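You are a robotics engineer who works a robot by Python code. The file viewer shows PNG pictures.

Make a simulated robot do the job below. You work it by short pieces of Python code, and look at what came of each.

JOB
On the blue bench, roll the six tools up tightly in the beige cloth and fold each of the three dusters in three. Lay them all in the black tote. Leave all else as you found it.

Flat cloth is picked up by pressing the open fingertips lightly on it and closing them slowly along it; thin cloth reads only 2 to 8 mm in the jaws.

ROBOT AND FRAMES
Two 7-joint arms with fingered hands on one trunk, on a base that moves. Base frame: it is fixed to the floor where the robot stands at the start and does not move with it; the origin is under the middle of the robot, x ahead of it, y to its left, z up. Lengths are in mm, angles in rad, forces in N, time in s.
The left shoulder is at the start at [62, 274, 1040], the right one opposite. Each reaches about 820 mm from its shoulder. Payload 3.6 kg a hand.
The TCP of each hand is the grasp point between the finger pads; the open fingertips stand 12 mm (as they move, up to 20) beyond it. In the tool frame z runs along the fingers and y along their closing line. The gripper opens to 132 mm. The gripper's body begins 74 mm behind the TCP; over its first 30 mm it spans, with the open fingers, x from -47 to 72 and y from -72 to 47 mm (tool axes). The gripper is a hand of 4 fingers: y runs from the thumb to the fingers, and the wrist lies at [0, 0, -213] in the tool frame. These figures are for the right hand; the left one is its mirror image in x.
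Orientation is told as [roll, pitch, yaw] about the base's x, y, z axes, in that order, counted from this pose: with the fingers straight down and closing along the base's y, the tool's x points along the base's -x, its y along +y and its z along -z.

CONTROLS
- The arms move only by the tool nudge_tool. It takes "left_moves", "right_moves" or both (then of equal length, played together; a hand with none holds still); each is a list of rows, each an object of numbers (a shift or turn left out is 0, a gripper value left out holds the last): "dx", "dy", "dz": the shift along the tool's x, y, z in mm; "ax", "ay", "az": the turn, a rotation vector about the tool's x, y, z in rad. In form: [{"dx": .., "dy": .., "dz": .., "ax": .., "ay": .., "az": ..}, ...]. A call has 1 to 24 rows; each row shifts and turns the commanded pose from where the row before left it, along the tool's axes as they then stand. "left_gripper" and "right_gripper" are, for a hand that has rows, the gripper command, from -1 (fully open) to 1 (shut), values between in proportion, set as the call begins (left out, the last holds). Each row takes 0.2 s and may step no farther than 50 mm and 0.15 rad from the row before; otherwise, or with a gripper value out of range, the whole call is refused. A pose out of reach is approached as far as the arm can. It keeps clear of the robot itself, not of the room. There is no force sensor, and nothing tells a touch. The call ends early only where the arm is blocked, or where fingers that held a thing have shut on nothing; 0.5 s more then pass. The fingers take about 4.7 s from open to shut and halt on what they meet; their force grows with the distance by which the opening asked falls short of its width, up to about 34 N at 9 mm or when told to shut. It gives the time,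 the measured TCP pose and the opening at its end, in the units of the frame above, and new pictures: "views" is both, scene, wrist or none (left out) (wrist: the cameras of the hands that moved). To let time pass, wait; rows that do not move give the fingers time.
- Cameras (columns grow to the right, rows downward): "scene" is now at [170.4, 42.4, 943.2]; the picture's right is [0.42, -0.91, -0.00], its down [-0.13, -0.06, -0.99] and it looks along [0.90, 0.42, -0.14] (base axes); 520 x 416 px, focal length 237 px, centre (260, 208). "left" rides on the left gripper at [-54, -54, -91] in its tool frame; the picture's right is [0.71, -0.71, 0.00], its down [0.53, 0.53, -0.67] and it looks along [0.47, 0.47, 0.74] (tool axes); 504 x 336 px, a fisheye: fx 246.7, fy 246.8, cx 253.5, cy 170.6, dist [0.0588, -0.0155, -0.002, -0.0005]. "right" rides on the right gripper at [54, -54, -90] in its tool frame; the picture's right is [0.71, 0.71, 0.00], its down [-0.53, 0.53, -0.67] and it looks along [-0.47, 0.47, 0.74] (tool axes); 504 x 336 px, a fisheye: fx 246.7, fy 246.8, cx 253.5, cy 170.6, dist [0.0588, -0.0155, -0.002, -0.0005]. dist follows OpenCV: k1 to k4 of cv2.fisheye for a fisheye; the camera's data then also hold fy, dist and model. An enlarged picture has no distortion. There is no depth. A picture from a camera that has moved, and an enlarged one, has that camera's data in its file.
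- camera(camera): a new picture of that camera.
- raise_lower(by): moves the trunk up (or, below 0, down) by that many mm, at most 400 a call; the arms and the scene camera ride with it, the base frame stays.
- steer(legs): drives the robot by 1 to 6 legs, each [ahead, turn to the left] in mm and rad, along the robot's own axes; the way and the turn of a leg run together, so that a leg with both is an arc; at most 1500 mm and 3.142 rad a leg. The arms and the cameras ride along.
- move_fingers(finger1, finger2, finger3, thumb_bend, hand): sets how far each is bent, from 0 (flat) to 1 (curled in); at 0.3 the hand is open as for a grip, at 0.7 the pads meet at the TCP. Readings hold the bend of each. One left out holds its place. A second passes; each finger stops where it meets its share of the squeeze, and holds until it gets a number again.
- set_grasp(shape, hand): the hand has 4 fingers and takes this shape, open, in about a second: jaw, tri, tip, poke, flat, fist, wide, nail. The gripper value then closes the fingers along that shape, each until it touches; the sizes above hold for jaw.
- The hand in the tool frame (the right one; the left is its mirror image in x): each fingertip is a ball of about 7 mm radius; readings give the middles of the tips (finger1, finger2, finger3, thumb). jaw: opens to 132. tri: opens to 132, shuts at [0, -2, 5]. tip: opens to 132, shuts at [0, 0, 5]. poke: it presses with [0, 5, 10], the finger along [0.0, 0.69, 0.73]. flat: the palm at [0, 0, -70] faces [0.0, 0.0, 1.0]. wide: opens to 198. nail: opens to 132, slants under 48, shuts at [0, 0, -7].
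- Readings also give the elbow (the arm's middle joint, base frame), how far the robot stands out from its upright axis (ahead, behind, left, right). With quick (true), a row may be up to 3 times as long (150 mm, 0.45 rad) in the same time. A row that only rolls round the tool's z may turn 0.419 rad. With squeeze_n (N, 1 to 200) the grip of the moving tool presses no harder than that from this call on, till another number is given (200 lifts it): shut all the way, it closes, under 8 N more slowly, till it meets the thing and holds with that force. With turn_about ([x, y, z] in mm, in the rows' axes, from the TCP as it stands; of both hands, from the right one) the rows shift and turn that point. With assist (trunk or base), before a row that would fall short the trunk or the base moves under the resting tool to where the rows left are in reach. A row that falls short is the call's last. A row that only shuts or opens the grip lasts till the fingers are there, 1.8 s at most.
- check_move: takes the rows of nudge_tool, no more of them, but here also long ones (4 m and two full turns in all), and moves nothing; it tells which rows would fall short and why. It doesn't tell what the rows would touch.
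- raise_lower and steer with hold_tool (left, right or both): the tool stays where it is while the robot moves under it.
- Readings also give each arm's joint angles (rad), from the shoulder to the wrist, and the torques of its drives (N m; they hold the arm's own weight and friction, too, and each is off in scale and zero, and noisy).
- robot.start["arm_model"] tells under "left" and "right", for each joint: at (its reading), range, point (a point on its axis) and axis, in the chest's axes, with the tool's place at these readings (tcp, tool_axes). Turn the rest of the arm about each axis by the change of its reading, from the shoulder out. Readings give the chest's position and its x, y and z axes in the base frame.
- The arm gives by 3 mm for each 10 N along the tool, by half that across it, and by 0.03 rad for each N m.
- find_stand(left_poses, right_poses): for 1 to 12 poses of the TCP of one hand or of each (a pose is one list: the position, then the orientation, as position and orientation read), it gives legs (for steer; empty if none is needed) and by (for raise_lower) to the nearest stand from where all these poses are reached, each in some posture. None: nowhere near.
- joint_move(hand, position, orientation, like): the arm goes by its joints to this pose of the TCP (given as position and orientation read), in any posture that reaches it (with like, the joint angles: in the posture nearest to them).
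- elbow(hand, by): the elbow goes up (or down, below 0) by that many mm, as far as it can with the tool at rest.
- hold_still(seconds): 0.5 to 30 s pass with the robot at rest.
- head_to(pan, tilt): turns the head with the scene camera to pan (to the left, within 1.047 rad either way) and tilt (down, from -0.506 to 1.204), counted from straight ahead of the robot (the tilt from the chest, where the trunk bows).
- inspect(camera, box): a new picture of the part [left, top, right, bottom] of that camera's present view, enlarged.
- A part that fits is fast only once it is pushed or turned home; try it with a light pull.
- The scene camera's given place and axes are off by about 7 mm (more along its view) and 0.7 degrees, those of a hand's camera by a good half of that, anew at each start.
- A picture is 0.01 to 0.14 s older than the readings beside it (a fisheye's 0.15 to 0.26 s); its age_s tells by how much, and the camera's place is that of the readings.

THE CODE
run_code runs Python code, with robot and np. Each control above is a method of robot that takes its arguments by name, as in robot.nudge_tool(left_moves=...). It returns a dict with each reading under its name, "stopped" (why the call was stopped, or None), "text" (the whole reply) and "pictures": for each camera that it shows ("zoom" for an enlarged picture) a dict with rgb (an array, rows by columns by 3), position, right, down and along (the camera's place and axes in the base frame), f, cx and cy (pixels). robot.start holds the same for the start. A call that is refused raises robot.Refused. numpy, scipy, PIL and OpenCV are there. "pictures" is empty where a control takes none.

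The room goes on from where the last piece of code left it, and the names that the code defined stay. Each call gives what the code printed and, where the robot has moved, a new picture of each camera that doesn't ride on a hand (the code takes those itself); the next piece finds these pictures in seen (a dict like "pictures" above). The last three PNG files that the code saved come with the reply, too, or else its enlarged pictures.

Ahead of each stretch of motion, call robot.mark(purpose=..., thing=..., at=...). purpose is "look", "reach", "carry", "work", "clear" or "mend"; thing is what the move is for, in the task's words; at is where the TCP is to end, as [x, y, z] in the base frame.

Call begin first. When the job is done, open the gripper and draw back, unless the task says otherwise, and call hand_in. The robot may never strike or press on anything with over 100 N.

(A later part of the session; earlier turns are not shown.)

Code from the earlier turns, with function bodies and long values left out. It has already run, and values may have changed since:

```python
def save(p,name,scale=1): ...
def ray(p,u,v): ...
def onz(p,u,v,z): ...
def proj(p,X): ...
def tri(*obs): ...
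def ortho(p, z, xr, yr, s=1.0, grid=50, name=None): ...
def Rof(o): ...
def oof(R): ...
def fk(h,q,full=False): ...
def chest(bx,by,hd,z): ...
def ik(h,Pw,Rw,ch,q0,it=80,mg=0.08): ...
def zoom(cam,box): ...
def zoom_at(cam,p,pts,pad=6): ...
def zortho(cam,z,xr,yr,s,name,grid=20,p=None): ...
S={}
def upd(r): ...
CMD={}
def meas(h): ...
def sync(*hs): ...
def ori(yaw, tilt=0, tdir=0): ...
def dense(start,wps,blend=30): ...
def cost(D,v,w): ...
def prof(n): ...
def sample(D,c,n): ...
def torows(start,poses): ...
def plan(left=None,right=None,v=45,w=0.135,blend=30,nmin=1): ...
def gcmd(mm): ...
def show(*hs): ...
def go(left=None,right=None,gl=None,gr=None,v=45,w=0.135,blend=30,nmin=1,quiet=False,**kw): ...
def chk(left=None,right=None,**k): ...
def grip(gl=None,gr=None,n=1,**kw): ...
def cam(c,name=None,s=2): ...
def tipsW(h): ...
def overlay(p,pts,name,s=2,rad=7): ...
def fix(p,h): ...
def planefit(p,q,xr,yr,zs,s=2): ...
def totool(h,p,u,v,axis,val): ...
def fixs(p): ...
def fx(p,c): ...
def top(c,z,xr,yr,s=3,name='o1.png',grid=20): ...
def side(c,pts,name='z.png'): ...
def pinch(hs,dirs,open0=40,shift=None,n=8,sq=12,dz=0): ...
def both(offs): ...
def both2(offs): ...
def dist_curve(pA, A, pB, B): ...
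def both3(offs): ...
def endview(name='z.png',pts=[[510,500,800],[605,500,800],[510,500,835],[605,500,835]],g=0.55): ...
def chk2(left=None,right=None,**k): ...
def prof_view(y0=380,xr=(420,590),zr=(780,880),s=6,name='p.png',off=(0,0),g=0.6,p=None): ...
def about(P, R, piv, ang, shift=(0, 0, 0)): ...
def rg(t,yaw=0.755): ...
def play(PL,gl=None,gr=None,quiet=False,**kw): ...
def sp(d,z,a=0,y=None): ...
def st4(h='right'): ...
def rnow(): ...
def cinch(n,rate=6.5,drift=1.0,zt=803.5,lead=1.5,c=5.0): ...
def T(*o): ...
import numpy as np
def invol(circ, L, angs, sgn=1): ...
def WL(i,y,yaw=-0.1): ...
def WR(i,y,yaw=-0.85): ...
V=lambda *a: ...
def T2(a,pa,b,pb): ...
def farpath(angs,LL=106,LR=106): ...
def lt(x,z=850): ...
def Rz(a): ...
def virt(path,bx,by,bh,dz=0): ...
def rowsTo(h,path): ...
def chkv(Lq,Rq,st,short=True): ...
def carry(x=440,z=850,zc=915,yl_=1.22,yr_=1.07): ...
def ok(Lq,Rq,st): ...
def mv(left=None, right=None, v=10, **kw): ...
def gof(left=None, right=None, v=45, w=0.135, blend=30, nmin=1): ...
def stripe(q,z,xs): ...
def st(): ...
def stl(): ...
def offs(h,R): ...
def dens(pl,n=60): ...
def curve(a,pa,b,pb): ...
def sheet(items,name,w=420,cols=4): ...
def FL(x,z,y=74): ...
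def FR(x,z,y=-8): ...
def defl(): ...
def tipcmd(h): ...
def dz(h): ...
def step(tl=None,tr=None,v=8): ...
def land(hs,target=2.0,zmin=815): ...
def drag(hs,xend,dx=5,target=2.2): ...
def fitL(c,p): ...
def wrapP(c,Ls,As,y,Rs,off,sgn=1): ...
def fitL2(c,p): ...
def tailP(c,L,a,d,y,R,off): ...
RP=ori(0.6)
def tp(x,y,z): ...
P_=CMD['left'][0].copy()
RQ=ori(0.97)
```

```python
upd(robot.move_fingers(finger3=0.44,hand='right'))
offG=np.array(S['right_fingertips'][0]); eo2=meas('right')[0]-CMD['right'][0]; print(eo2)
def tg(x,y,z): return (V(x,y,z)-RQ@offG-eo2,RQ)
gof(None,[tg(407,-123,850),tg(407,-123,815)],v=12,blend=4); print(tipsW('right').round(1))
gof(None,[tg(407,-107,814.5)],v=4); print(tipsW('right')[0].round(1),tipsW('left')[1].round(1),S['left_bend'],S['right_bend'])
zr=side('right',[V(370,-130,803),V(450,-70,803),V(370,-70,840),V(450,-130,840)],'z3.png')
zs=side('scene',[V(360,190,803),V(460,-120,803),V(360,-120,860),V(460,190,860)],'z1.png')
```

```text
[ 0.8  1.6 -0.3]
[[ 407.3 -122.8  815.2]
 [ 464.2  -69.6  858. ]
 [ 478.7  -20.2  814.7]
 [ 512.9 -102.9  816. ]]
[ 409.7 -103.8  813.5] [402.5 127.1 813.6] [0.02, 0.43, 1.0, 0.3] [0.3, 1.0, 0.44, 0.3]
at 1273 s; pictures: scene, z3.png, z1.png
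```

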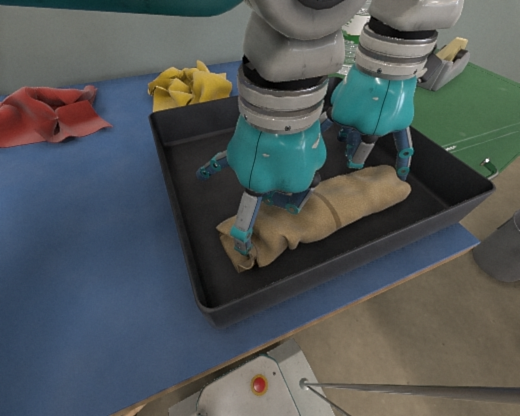

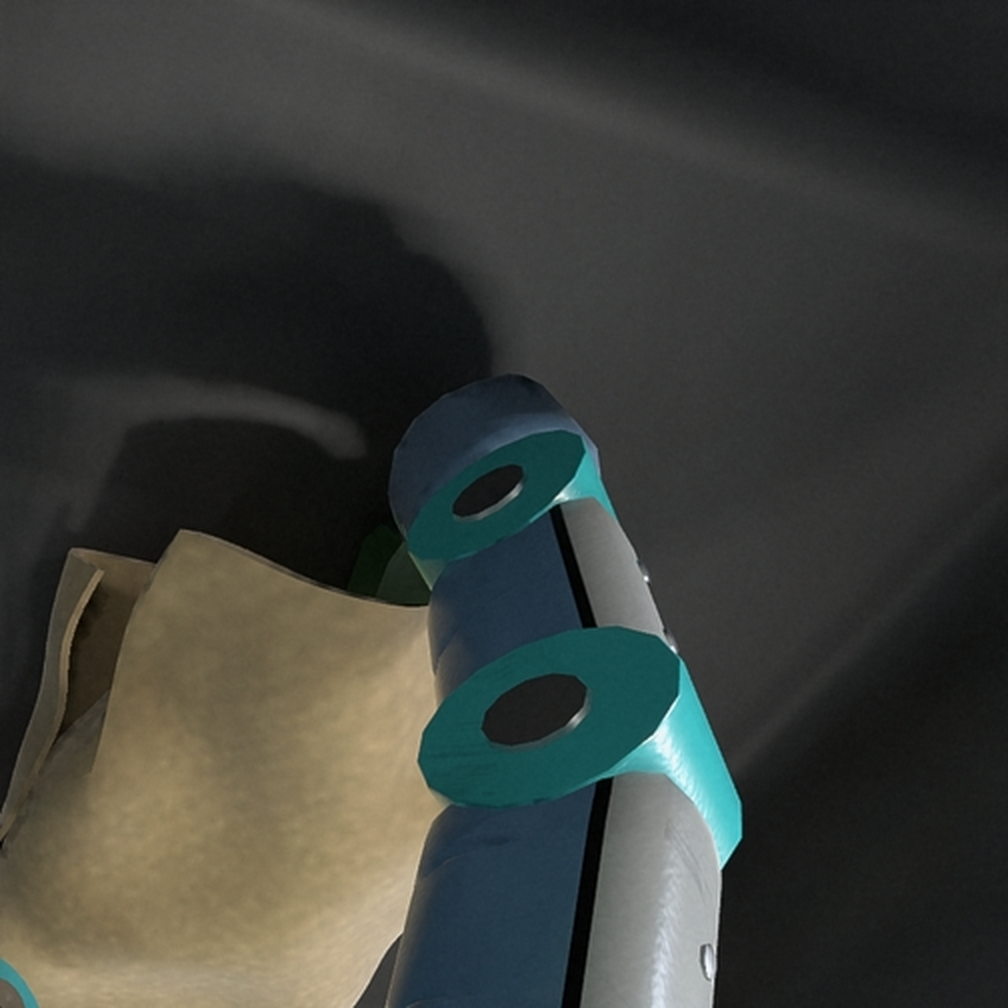

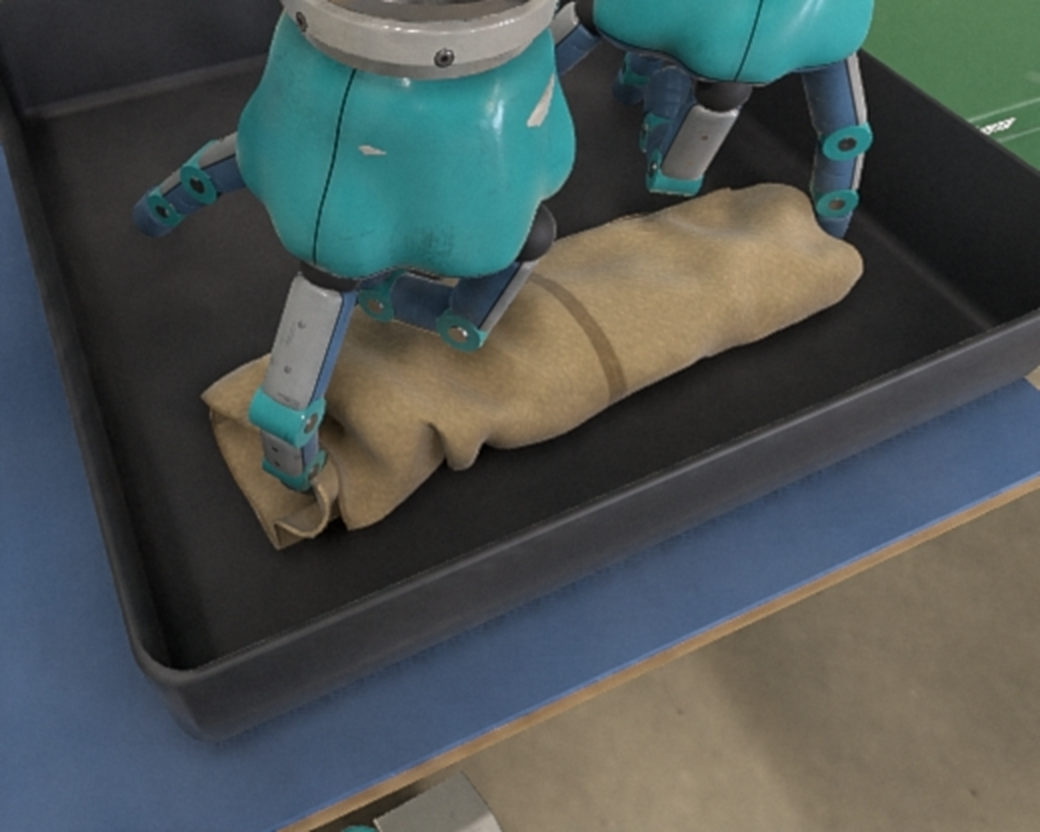

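```python
P_=CMD['right'][0].copy()
gof(None,[(P_+V(-6,0,0.5),RQ)],v=8)
upd(robot.move_fingers(finger1=0.39,hand='right')); upd(robot.hold_still(seconds=0.5))
print(tipsW('right')[0].round(1),tipsW('left')[1].round(1),S['left_bend'],S['right_bend'])
robot.mark(purpose='clear',thing='roll of tools',at=[450,-70,890])
PL_=CMD['left'][0].copy(); PR_=CMD['right'][0].copy()
l=[(PL_+V(0,22,1),RP),(PL_+V(3,28,25),RP),(PL_+V(30,40,85),RP)]
r=[(PR_+V(0,-17,1),RQ),(PR_+V(3,-21,25),RQ),(PR_+V(25,-15,85),RQ)]
t=chk2(l,r,v=14,blend=6); print(t)
if t.startswith('every'): gof(l,r,v=14,blend=6)
zs=side('scene',[V(360,190,803),V(460,-120,803),V(360,-120,860),V(460,190,860)],'z1.png')
top('left',815,(340,500),(-110,190),3,'o2.png')
top('right',815,(340,500),(-140,160),3,'o3.png')
```

```text
[408.4 -98.2 814.2] [400.8 131.  814.3] [0.02, 0.41, 1.0, 0.3] [0.35, 1.0, 0.44, 0.3]
every row is in reach
at 1279 s; pictures: scene, z1.png, o2.png, o3.png
```

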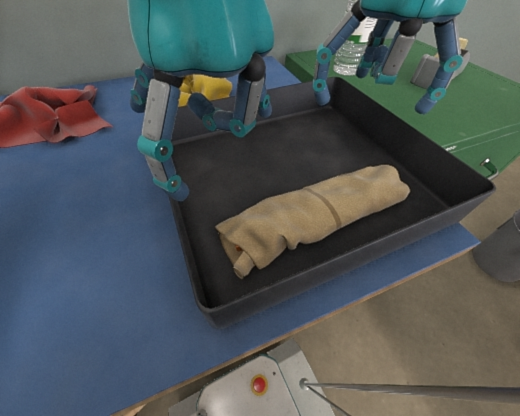

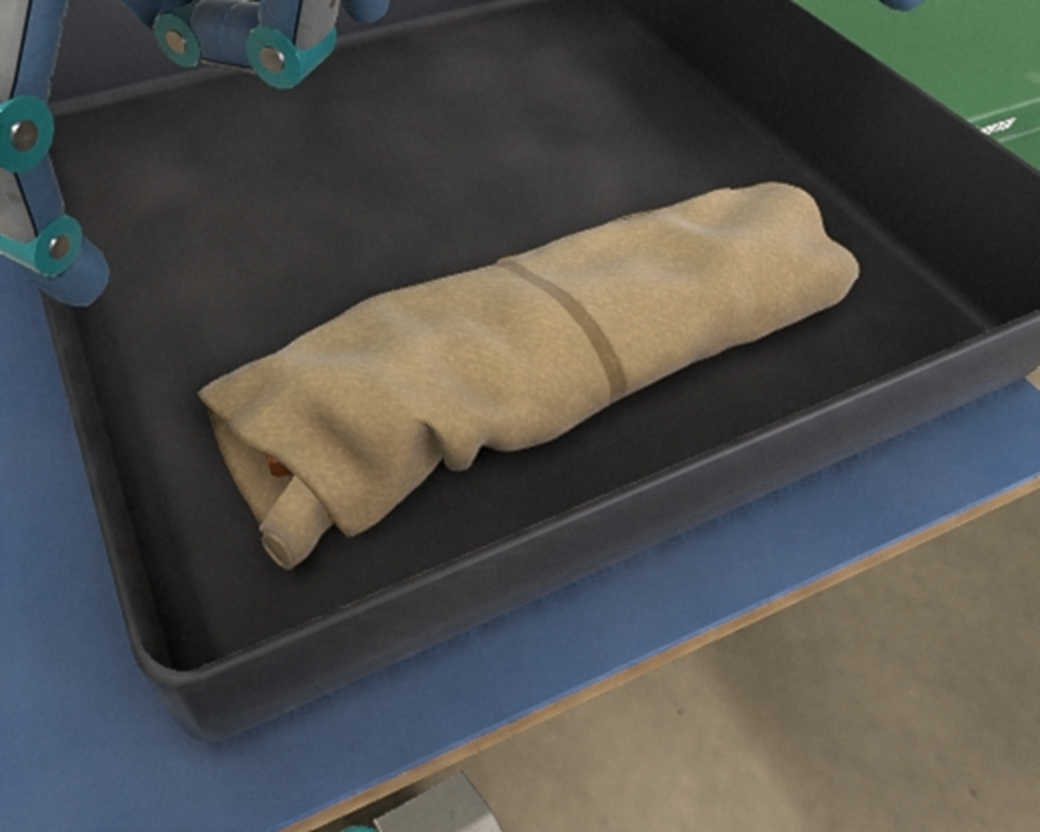

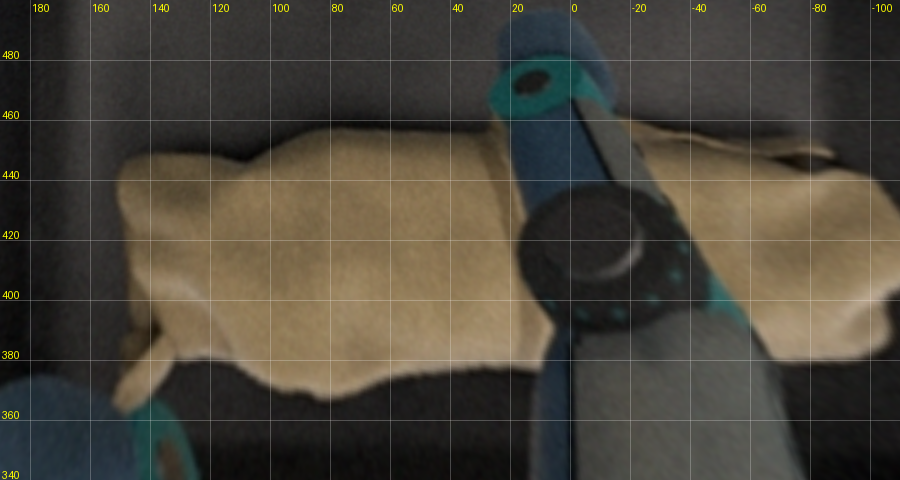

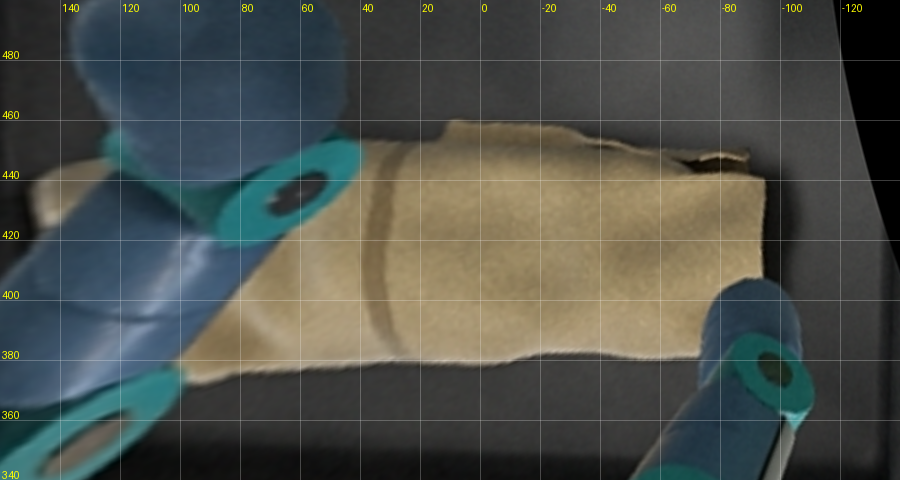

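```python
robot.mark(purpose='look',thing='dusters',at=CMD['left'][0].tolist())
upd(robot.head_to(pan=0.2,tilt=0.62))
c=cam('scene','a.png')
print(c['position'])
zw=side('scene',[V(710,490,800),V(940,710,800),V(710,710,800),V(940,490,840)],'z1.png')
zr_=side('scene',[V(700,225,800),V(920,450,800),V(700,450,800),V(920,225,840)],'z2.png')
```

```text
[ 296.4  221.8 1072.6]
at 1280 s; pictures: scene, a.png, z1.png, z2.png
```

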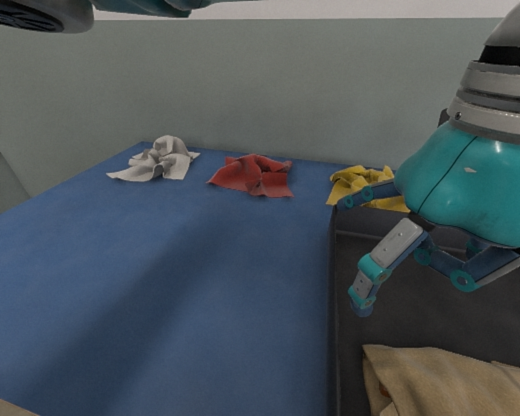

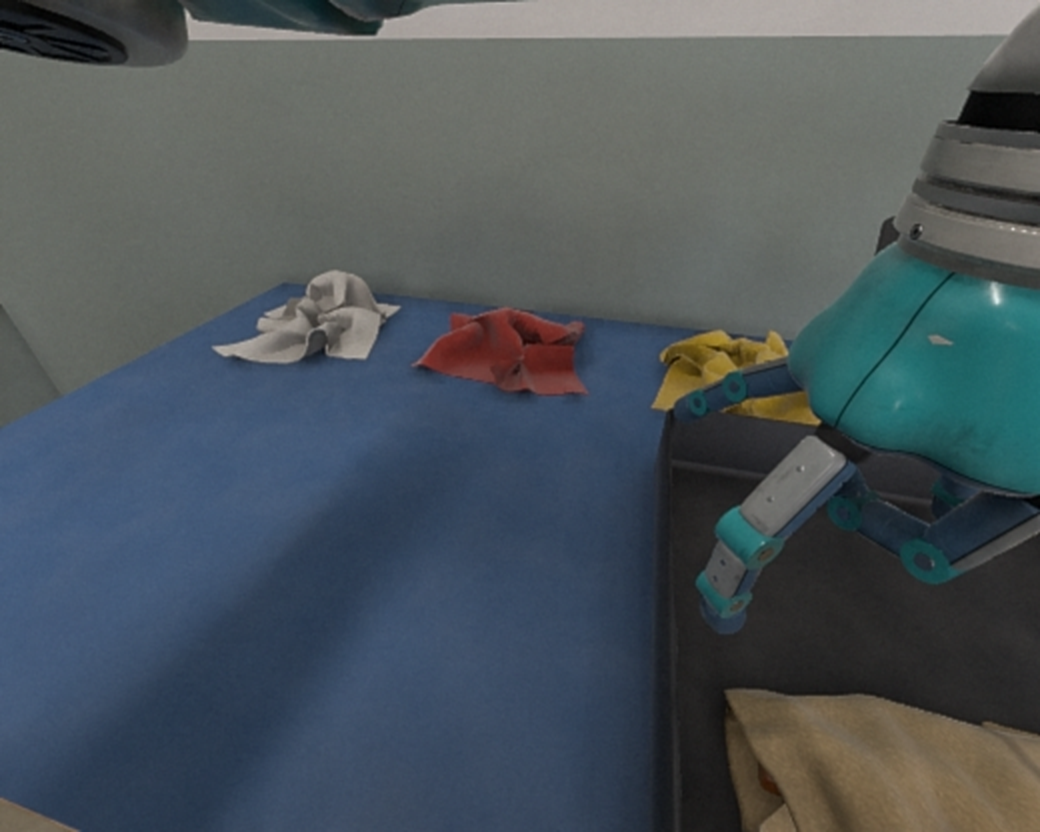

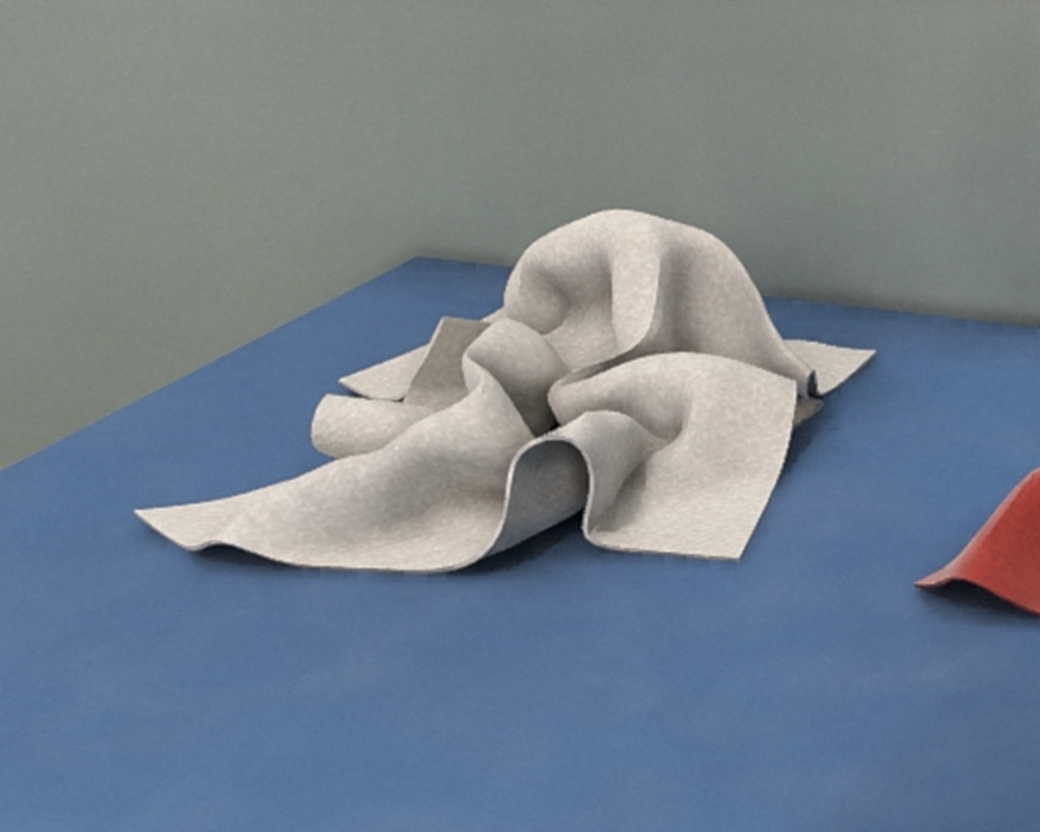

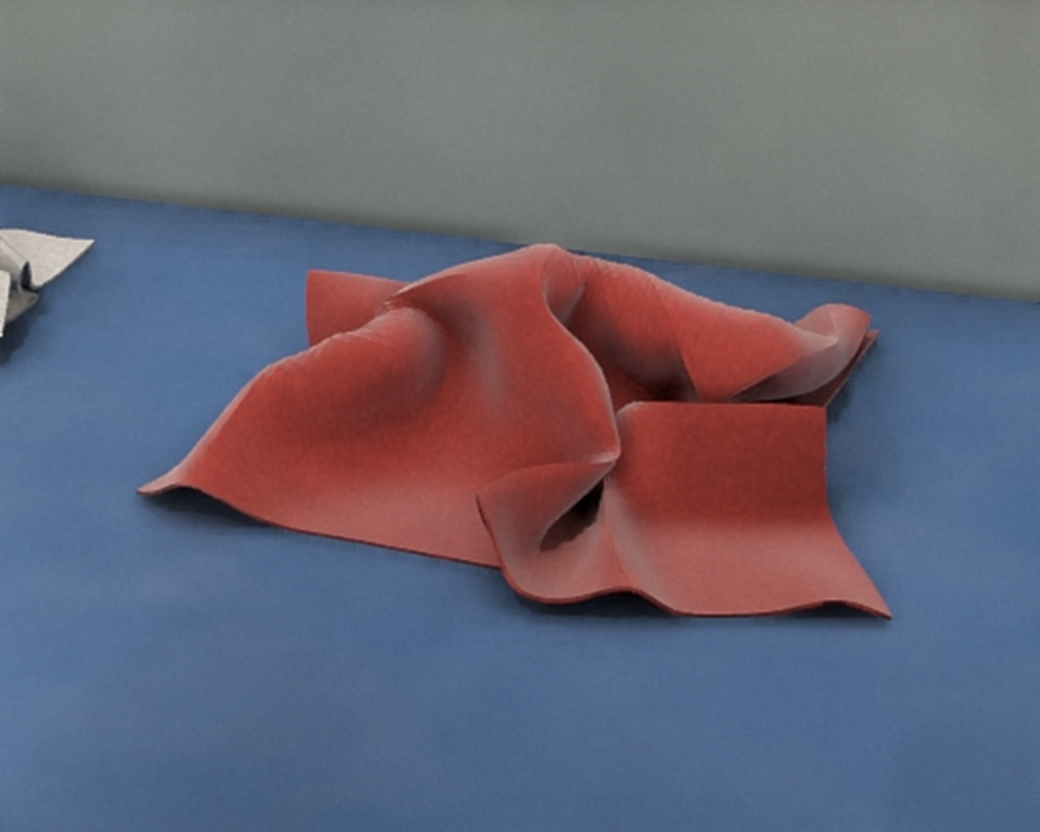

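```python
top('scene',800,(690,940),(200,480),3.5,'o1.png')
sc=1040/zr_['rgb'].shape[1]
for p in [(137,492),(180,487),(270,525),(500,567),(892,618),(830,520),(826,405),(680,615),(540,602)]:
    print(p,onz(zr_,p[0]/sc,p[1]/sc,801).round(0))
for yl_,yr_,tl in ((0,0,0.6),(0,0,0.5),(0.3,0.3,0.55),(-0.3,0.3,0.55)):
    l=[(V(560,300,940),ori(yl_,0.3,0)),(V(730,425,880),ori(yl_,tl,0)),(V(757,420,815),ori(yl_,tl,0))]
    r=[(V(560,60,940),ori(yr_,0.3,0)),(V(700,255,900),ori(yr_,tl,0)),(V(745,260,812),ori(yr_,tl,0))]
    print(yl_,yr_,tl,chk2(l,r))
```

```text
(137, 492) [737. 441. 801.]
(180, 487) [742. 431. 801.]
(270, 525) [728. 400. 801.]
(500, 567) [720. 336. 801.]
(892, 618) [716. 235. 801.]
(830, 520) [760. 256. 801.]
(826, 405) [826. 264. 801.]
(680, 615) [707. 287. 801.]
(540, 602) [705. 322. 801.]
0 0 0.6 right hand would fall short: row 17 (row 17: the arm would meet the robot's body; short by 17.0 mm and 0.0 rad; the last pose is in reach with the trunk moved by -150.0 mm; with assist the robot looks for a place from which the rows are in reach)
0 0 0.5 right hand would fall short: row 16, 17 (row 16: the arm would meet the robot's body; short by 14.0 mm and 0.0 rad; the last pose is in reach with the trunk moved by -200.0 mm; with assist the robot looks for a place from which the rows are in reach)
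0.3 0.3 0.55 right hand would fall short: row 14, 15 (row 14: the arm would meet the robot's body; short by 7.0 mm and 0.0 rad; the last pose is in reach with the trunk moved by -150.0 mm; with assist the robot looks for a place from which the rows are in reach)
-0.3 0.3 0.55 right hand would fall short: row 14, 15 (row 14: the arm would meet the robot's body; short by 7.0 mm and 0.0 rad; the last pose is in reach with the trunk moved by -150.0 mm; with assist the robot looks for a place from which the rows are in reach)
at 1280 s; pictures: scene, o1.png
```

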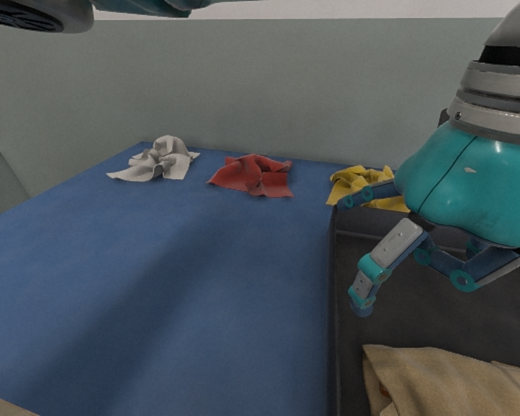

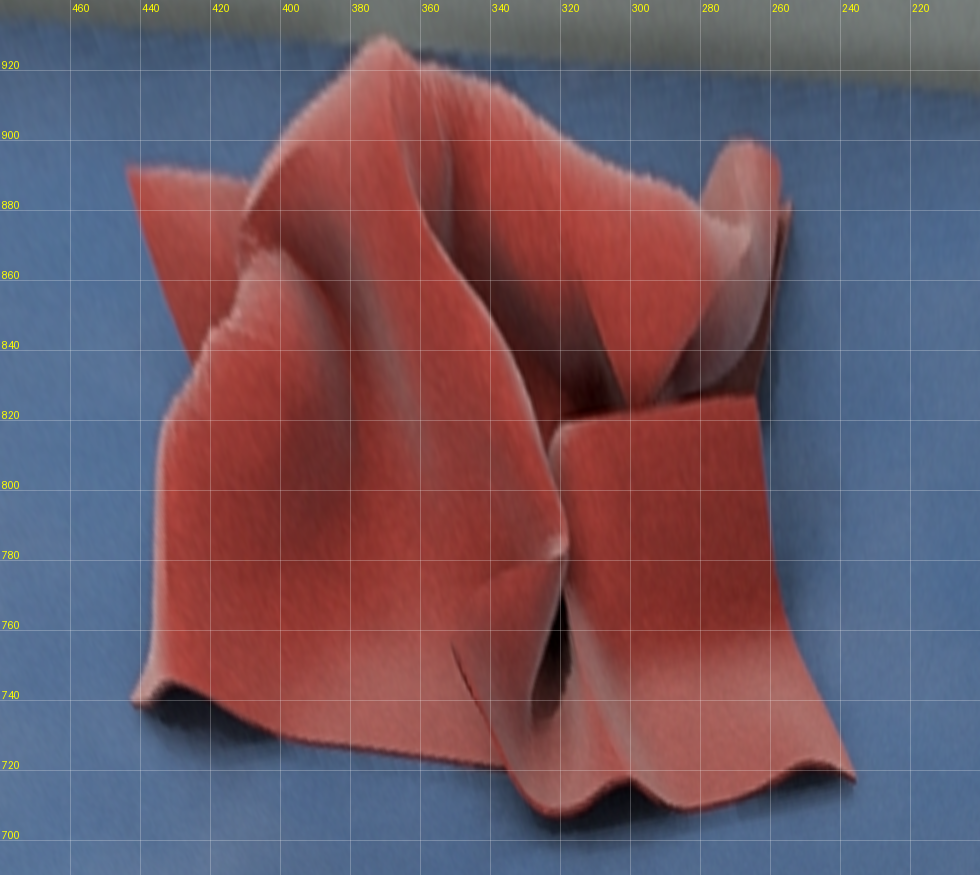

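```python
import itertools
def short(t):
    return 'ok' if t.startswith('every') else t[t.find('(')+1:t.find('rad')+3][:90]
for tl,td in itertools.product((0.45,0.6,0.75,0.9),(0,0.3,0.6,0.9)):
    r=[(V(560,60,940),ori(td,0.3,td)),(V(690,235,890),ori(td,tl,td)),(V(738,258,812),ori(td,tl,td))]
    print(tl,td,short(chk2(None,r)))
print(S['left_elbow'] if 'left_elbow' in S else [k for k in S], S.get('right_elbow'))
```

```text
0.45 0 row 9: the arm would meet the other arm; short by 41.0 mm and 0.035 rad
0.45 0.3 row 13: the arm would meet the other arm; short by 12.0 mm and 0.0 rad
0.45 0.6 row 12: the arm would meet the other arm; short by 8.0 mm and 0.0 rad
0.45 0.9 row 12: the arm would meet the robot's body; short by 9.0 mm and 0.0 rad
0.6 0 row 9: the arm would meet the other arm; short by 41.0 mm and 0.07 rad
0.6 0.3 row 7: the arm would meet the other arm; short by 4.0 mm and 0.0 rad
0.6 0.6 ok
0.6 0.9 ok
0.75 0 row 9: the arm would meet the other arm; short by 42.0 mm and 0.105 rad
0.75 0.3 row 7: the arm would meet the other arm; short by 12.0 mm and 0.035 rad
0.75 0.6 row 11: the arm would meet the other arm; short by 12.0 mm and 0.0 rad
0.75 0.9 ok
0.9 0 row 8: the arm would meet the other arm; short by 5.0 mm and 0.017 rad
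0.9 0.3 row 7: the arm would meet the other arm; short by 18.0 mm and 0.052 rad
0.9 0.6 row 8: the arm would meet the other arm; short by 23.0 mm and 0.07 rad
0.9 0.9 row 8: the arm would meet the other arm; short by 29.0 mm and 0.087 rad
[466.0, 415.2, 1122.0] [353.0, -323.9, 1138.1]
at 1280 s; pictures: scene
```

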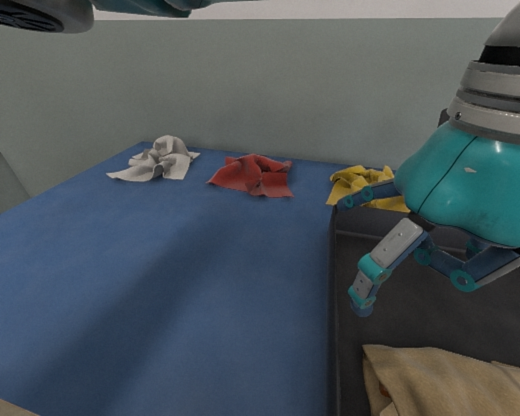

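```python
lA=[(V(560,330,940),ori(0,0.3,0)),(V(720,425,880),ori(0,0.6,0)),(V(757,420,815),ori(0,0.6,0))]
for tl,td in itertools.product((0.45,0.6,0.75),(0.15,0.3,0.45,0.6)):
    r=[(V(560,60,940),ori(td,0.3,td)),(V(690,235,890),ori(td,tl,td)),(V(738,258,812),ori(td,tl,td))]
    print(tl,td,short(chk2(lA,r)))
print('lay')
for td,tlh in itertools.product((0,0.3,0.6),(0.3,0.6,0.9)):
    l=[(V(560,400,940),ori(0,0.3,0)),(V(600,510,1110),ori(0,tlh,0)),(V(470,510,1000),ori(0,0.2,0)),(V(600,510,880),ori(0,0.2,0)),(V(460,510,830),ori(0,0.1,0))]
    r=[(V(560,140,940),ori(td,0.3,td)),(V(600,250,1110),ori(td,tlh,td)),(V(470,250,1000),ori(td,0.2,td)),(V(600,250,880),ori(td,0.3,td)),(V(460,250,830),ori(td,0.1,td))]
    t=chk2(l,r); print(td,tlh,t[:60],short(t))
```

```text
0.45 0.15 row 15: the arm would meet the robot's body; short by 12.0 mm and 0.0 rad
0.45 0.3 row 14: the arm would meet the robot's body; short by 5.0 mm and 0.0 rad
0.45 0.45 ok
0.45 0.6 ok
0.6 0.15 ok
0.6 0.3 ok
0.6 0.45 ok
0.6 0.6 ok
0.75 0.15 ok
0.75 0.3 ok
0.75 0.45 ok
0.75 0.6 ok
lay
0 0.3 every row is in reach ok
0 0.6 every row is in reach ok
0 0.9 every row is in reach ok
0.3 0.3 every row is in reach ok
0.3 0.6 every row is in reach ok
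0.3 0.9 every row is in reach ok
0.6 0.3 every row is in reach ok
0.6 0.6 every row is in reach ok
0.6 0.9 every row is in reach ok
at 1280 s; pictures: scene
```

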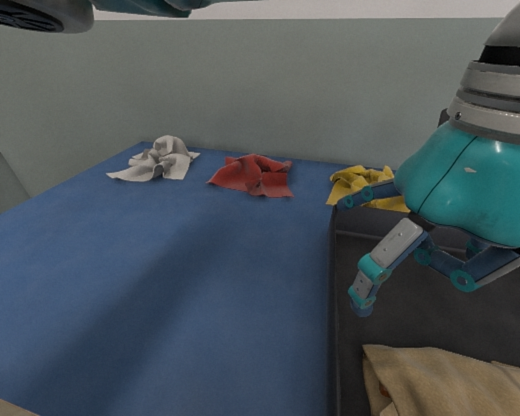

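```python
robot.mark(purpose='reach',thing='red duster',at=[735,262,850])
upd(robot.move_fingers(finger1=0.0,finger2=0.57,finger3=1.0,thumb_bend=0.57,hand='left'))
upd(robot.move_fingers(finger2=0.57,finger3=0.0,thumb_bend=0.57,hand='right'))
RDL=ori(0,0.58,0); RDR=ori(0.45,0.55,0.45)
l=[(V(570,340,935),ori(0.2,0.3,0)),(V(748,420,858),RDL)]
r=[(V(560,70,935),ori(0.6,0.25,0.45)),(V(680,215,915),ori(0.45,0.5,0.45)),(V(730,258,856),RDR)]
t=chk2(l,r); print(t)
if t.startswith('every'):
    gof(l,r,v=40,blend=50)
    upd(robot.move_fingers(finger1=1.0,hand='right'))
stl(); st()
top('left',803,(690,830),(360,490),6,'o2.png')
top('right',800,(690,830),(200,330),6,'o3.png')
c=cam('scene','a.png')
```

```text
every row is in reach
L cmd [748. 420. 858.] err [0.1 0.6 1.5] [0.02, 0.56, 1.0, 0.56] [[751.0, 451.0, 855.0], [752.0, 391.0, 856.0]]
cmd [730. 258. 856.] err [1.7 0.2 0.3] [0.56, 0.56, 0.0, 0.56] [[721.0, 286.0, 852.0], [747.0, 233.0, 852.0]]
at 1287 s; pictures: scene, o2.png, o3.png, a.png
```

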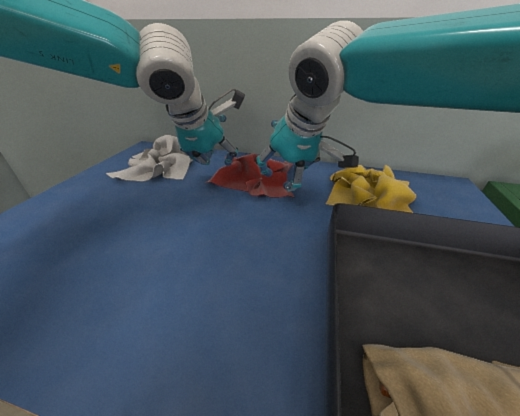

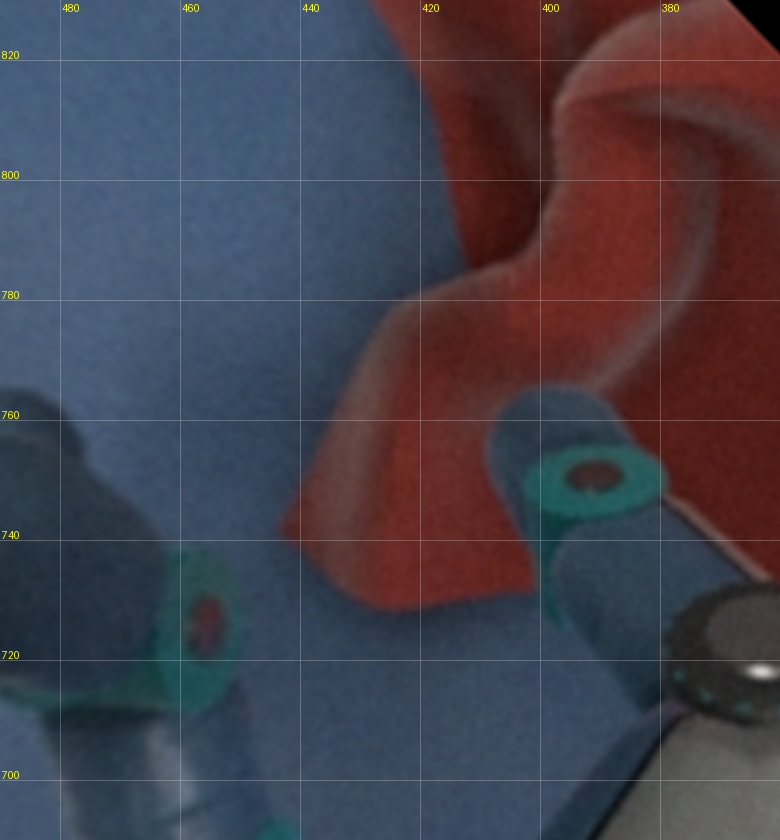

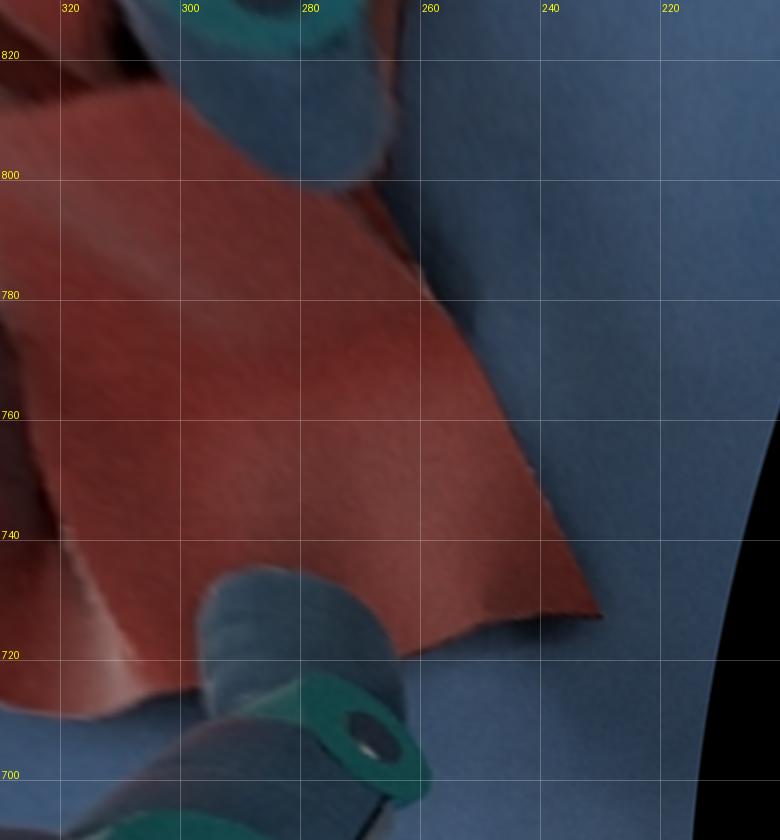

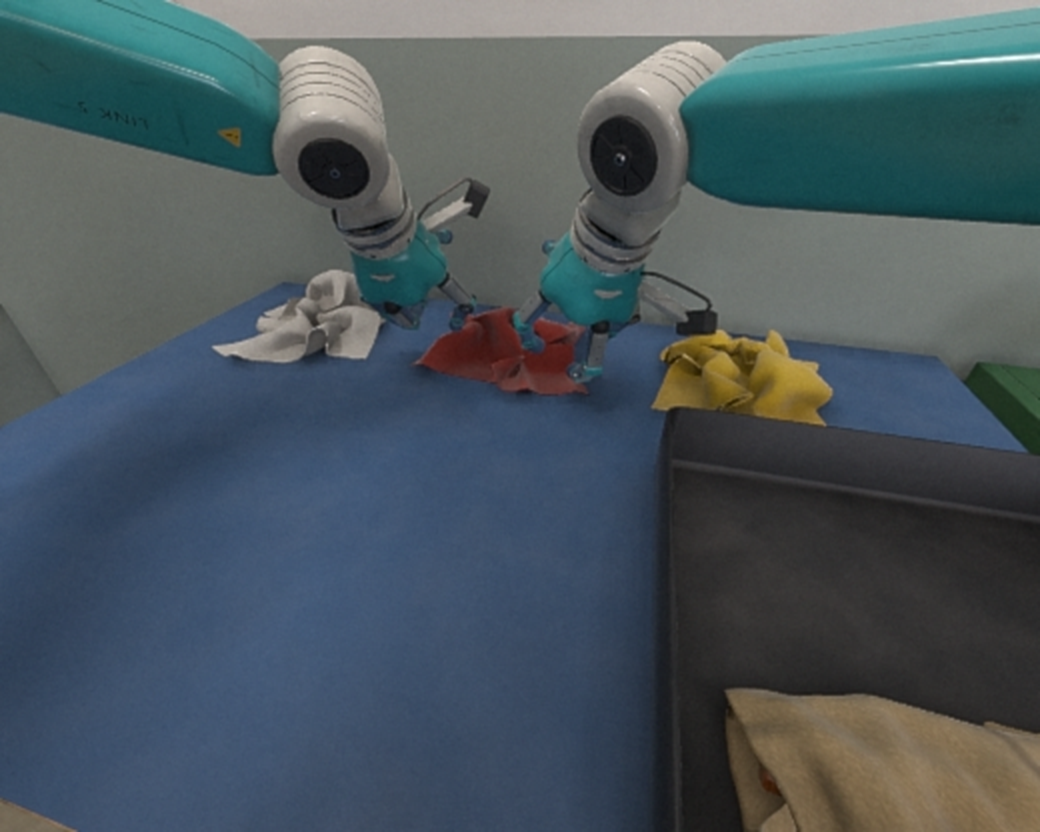

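```python
robot.mark(purpose='reach',thing='red duster',at=[740,259,811])
l=[(V(751,424,835),RDL),(V(751,424,815),RDL)]
r=[(V(740,259,832),RDR),(V(740,259,812),RDR)]
t=chk2(l,r); print(t)
if t.startswith('every'): gof(l,r,v=12,blend=5)
stl(); st()
zl=side('left',[V(725,460,800),V(790,385,800),V(725,385,825),V(790,460,825)],'z1.png')
zr=side('right',[V(715,220,798),V(775,295,798),V(715,295,820),V(775,220,820)],'z2.png')
zs=side('scene',[V(700,470,800),V(780,150,800),V(700,150,870),V(780,470,870)],'z3.png')
```

```text
every row is in reach
L cmd [751. 424. 815.] err [0.2 0.3 1.1] [0.01, 0.56, 1.0, 0.56] [[754.0, 455.0, 811.0], [755.0, 395.0, 813.0]]
cmd [740. 259. 812.] err [2.5 0.2 0.9] [0.84, 0.56, 0.0, 0.56] [[732.0, 287.0, 809.0], [758.0, 233.0, 808.0]]
at 1289 s; pictures: scene, z1.png, z2.png, z3.png
```

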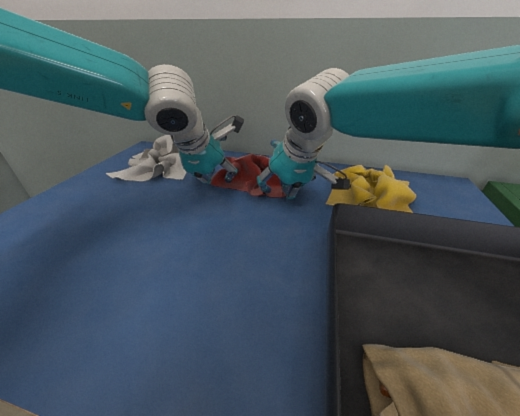

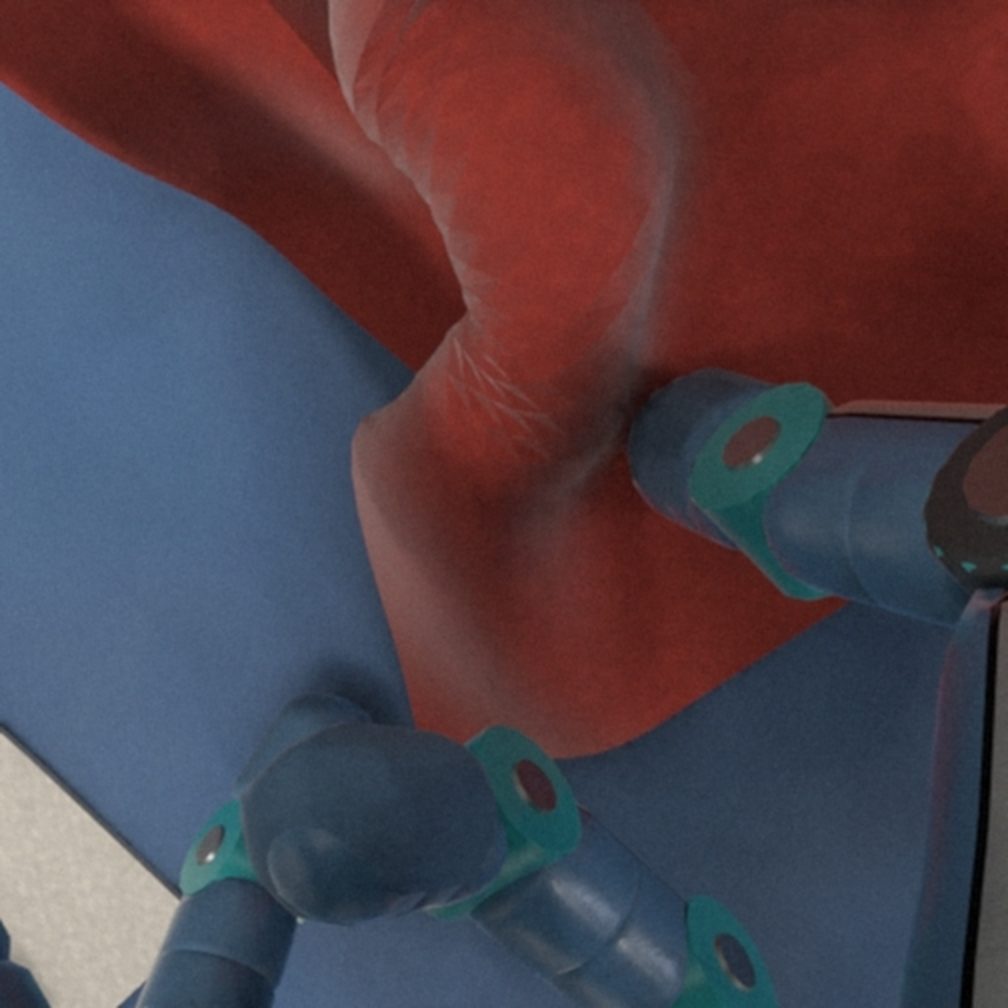

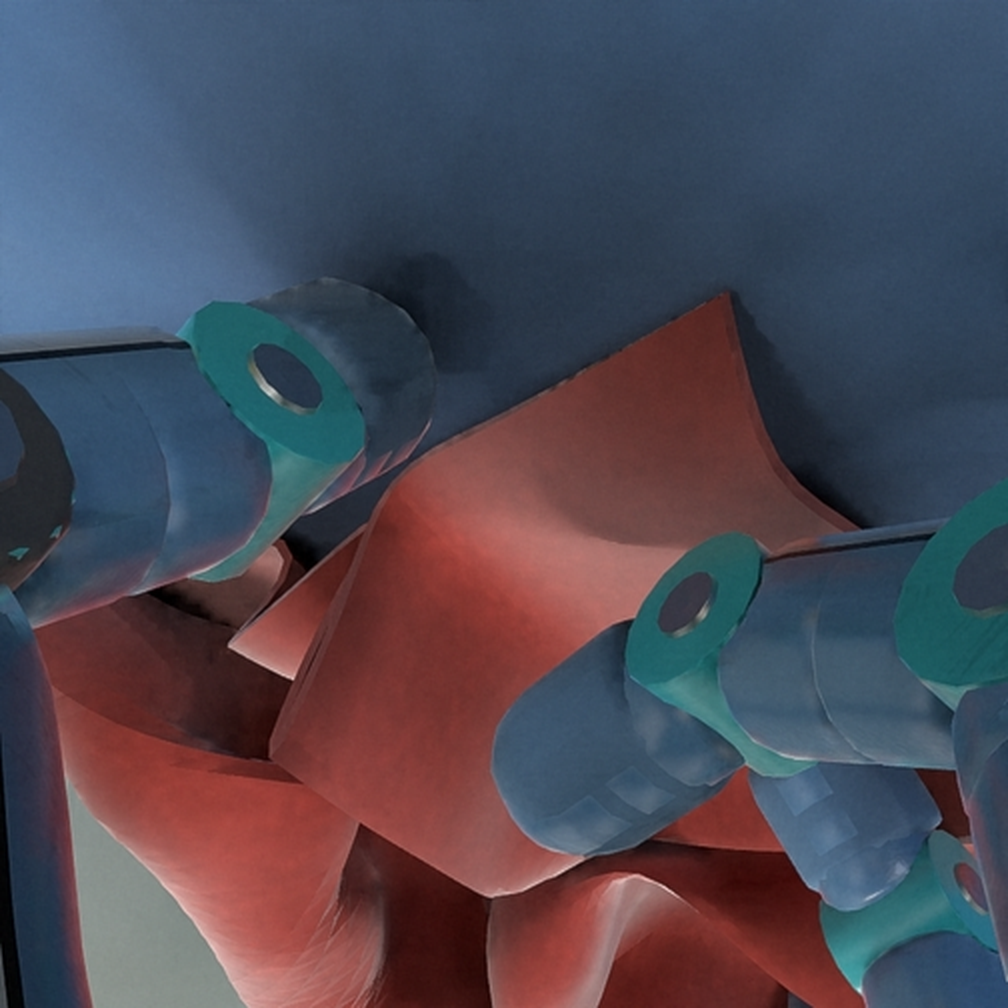

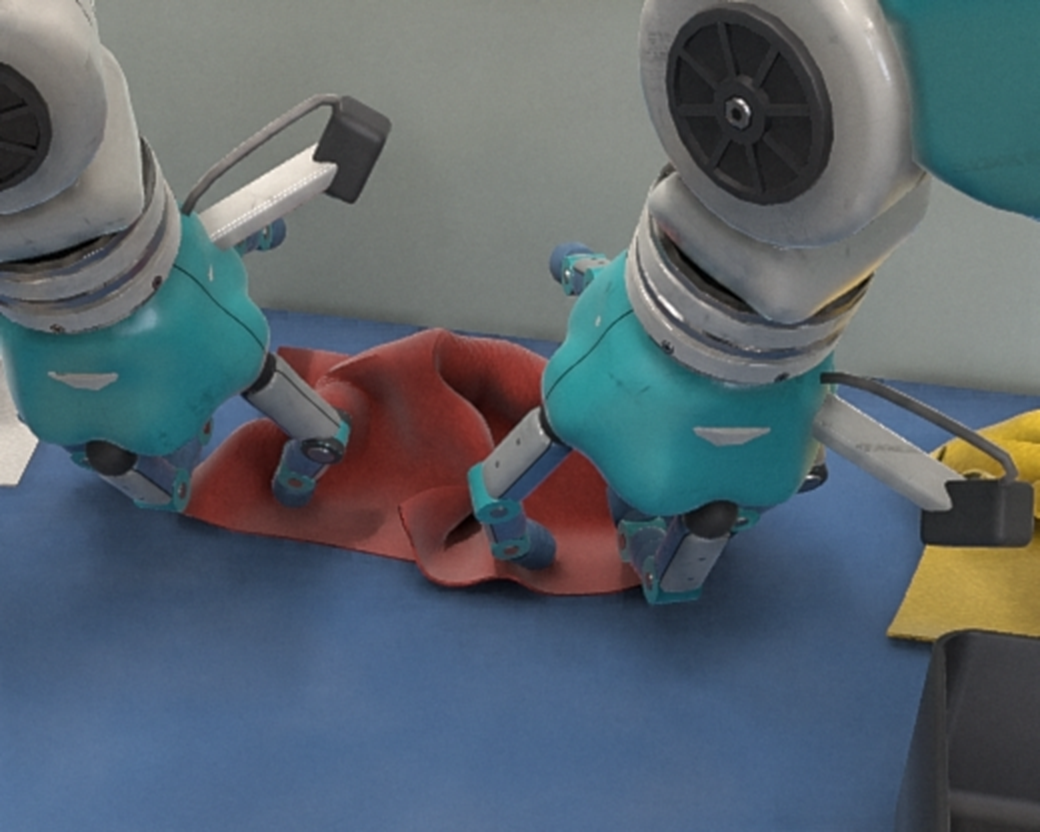

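```python
gof([(V(751,424,812),RDL)],[(V(740,259,808.5),RDR)],v=5); stl(); st()
zr=side('right',[V(715,220,798),V(775,295,798),V(715,295,820),V(775,220,820)],'z2.png')
zl=side('left',[V(725,460,800),V(790,385,800),V(725,385,825),V(790,460,825)],'z1.png')
```

```text
L cmd [751. 424. 812.] err [ 0.2 -0.1  3. ] [0.01, 0.56, 1.0, 0.56] [[754.0, 454.0, 811.0], [755.0, 394.0, 811.0]]
cmd [740.  259.  808.5] err [1.5 0.7 4.5] [0.97, 0.56, 0.0, 0.57] [[731.0, 287.0, 809.0], [757.0, 234.0, 808.0]]
at 1290 s; pictures: scene, z2.png, z1.png
```

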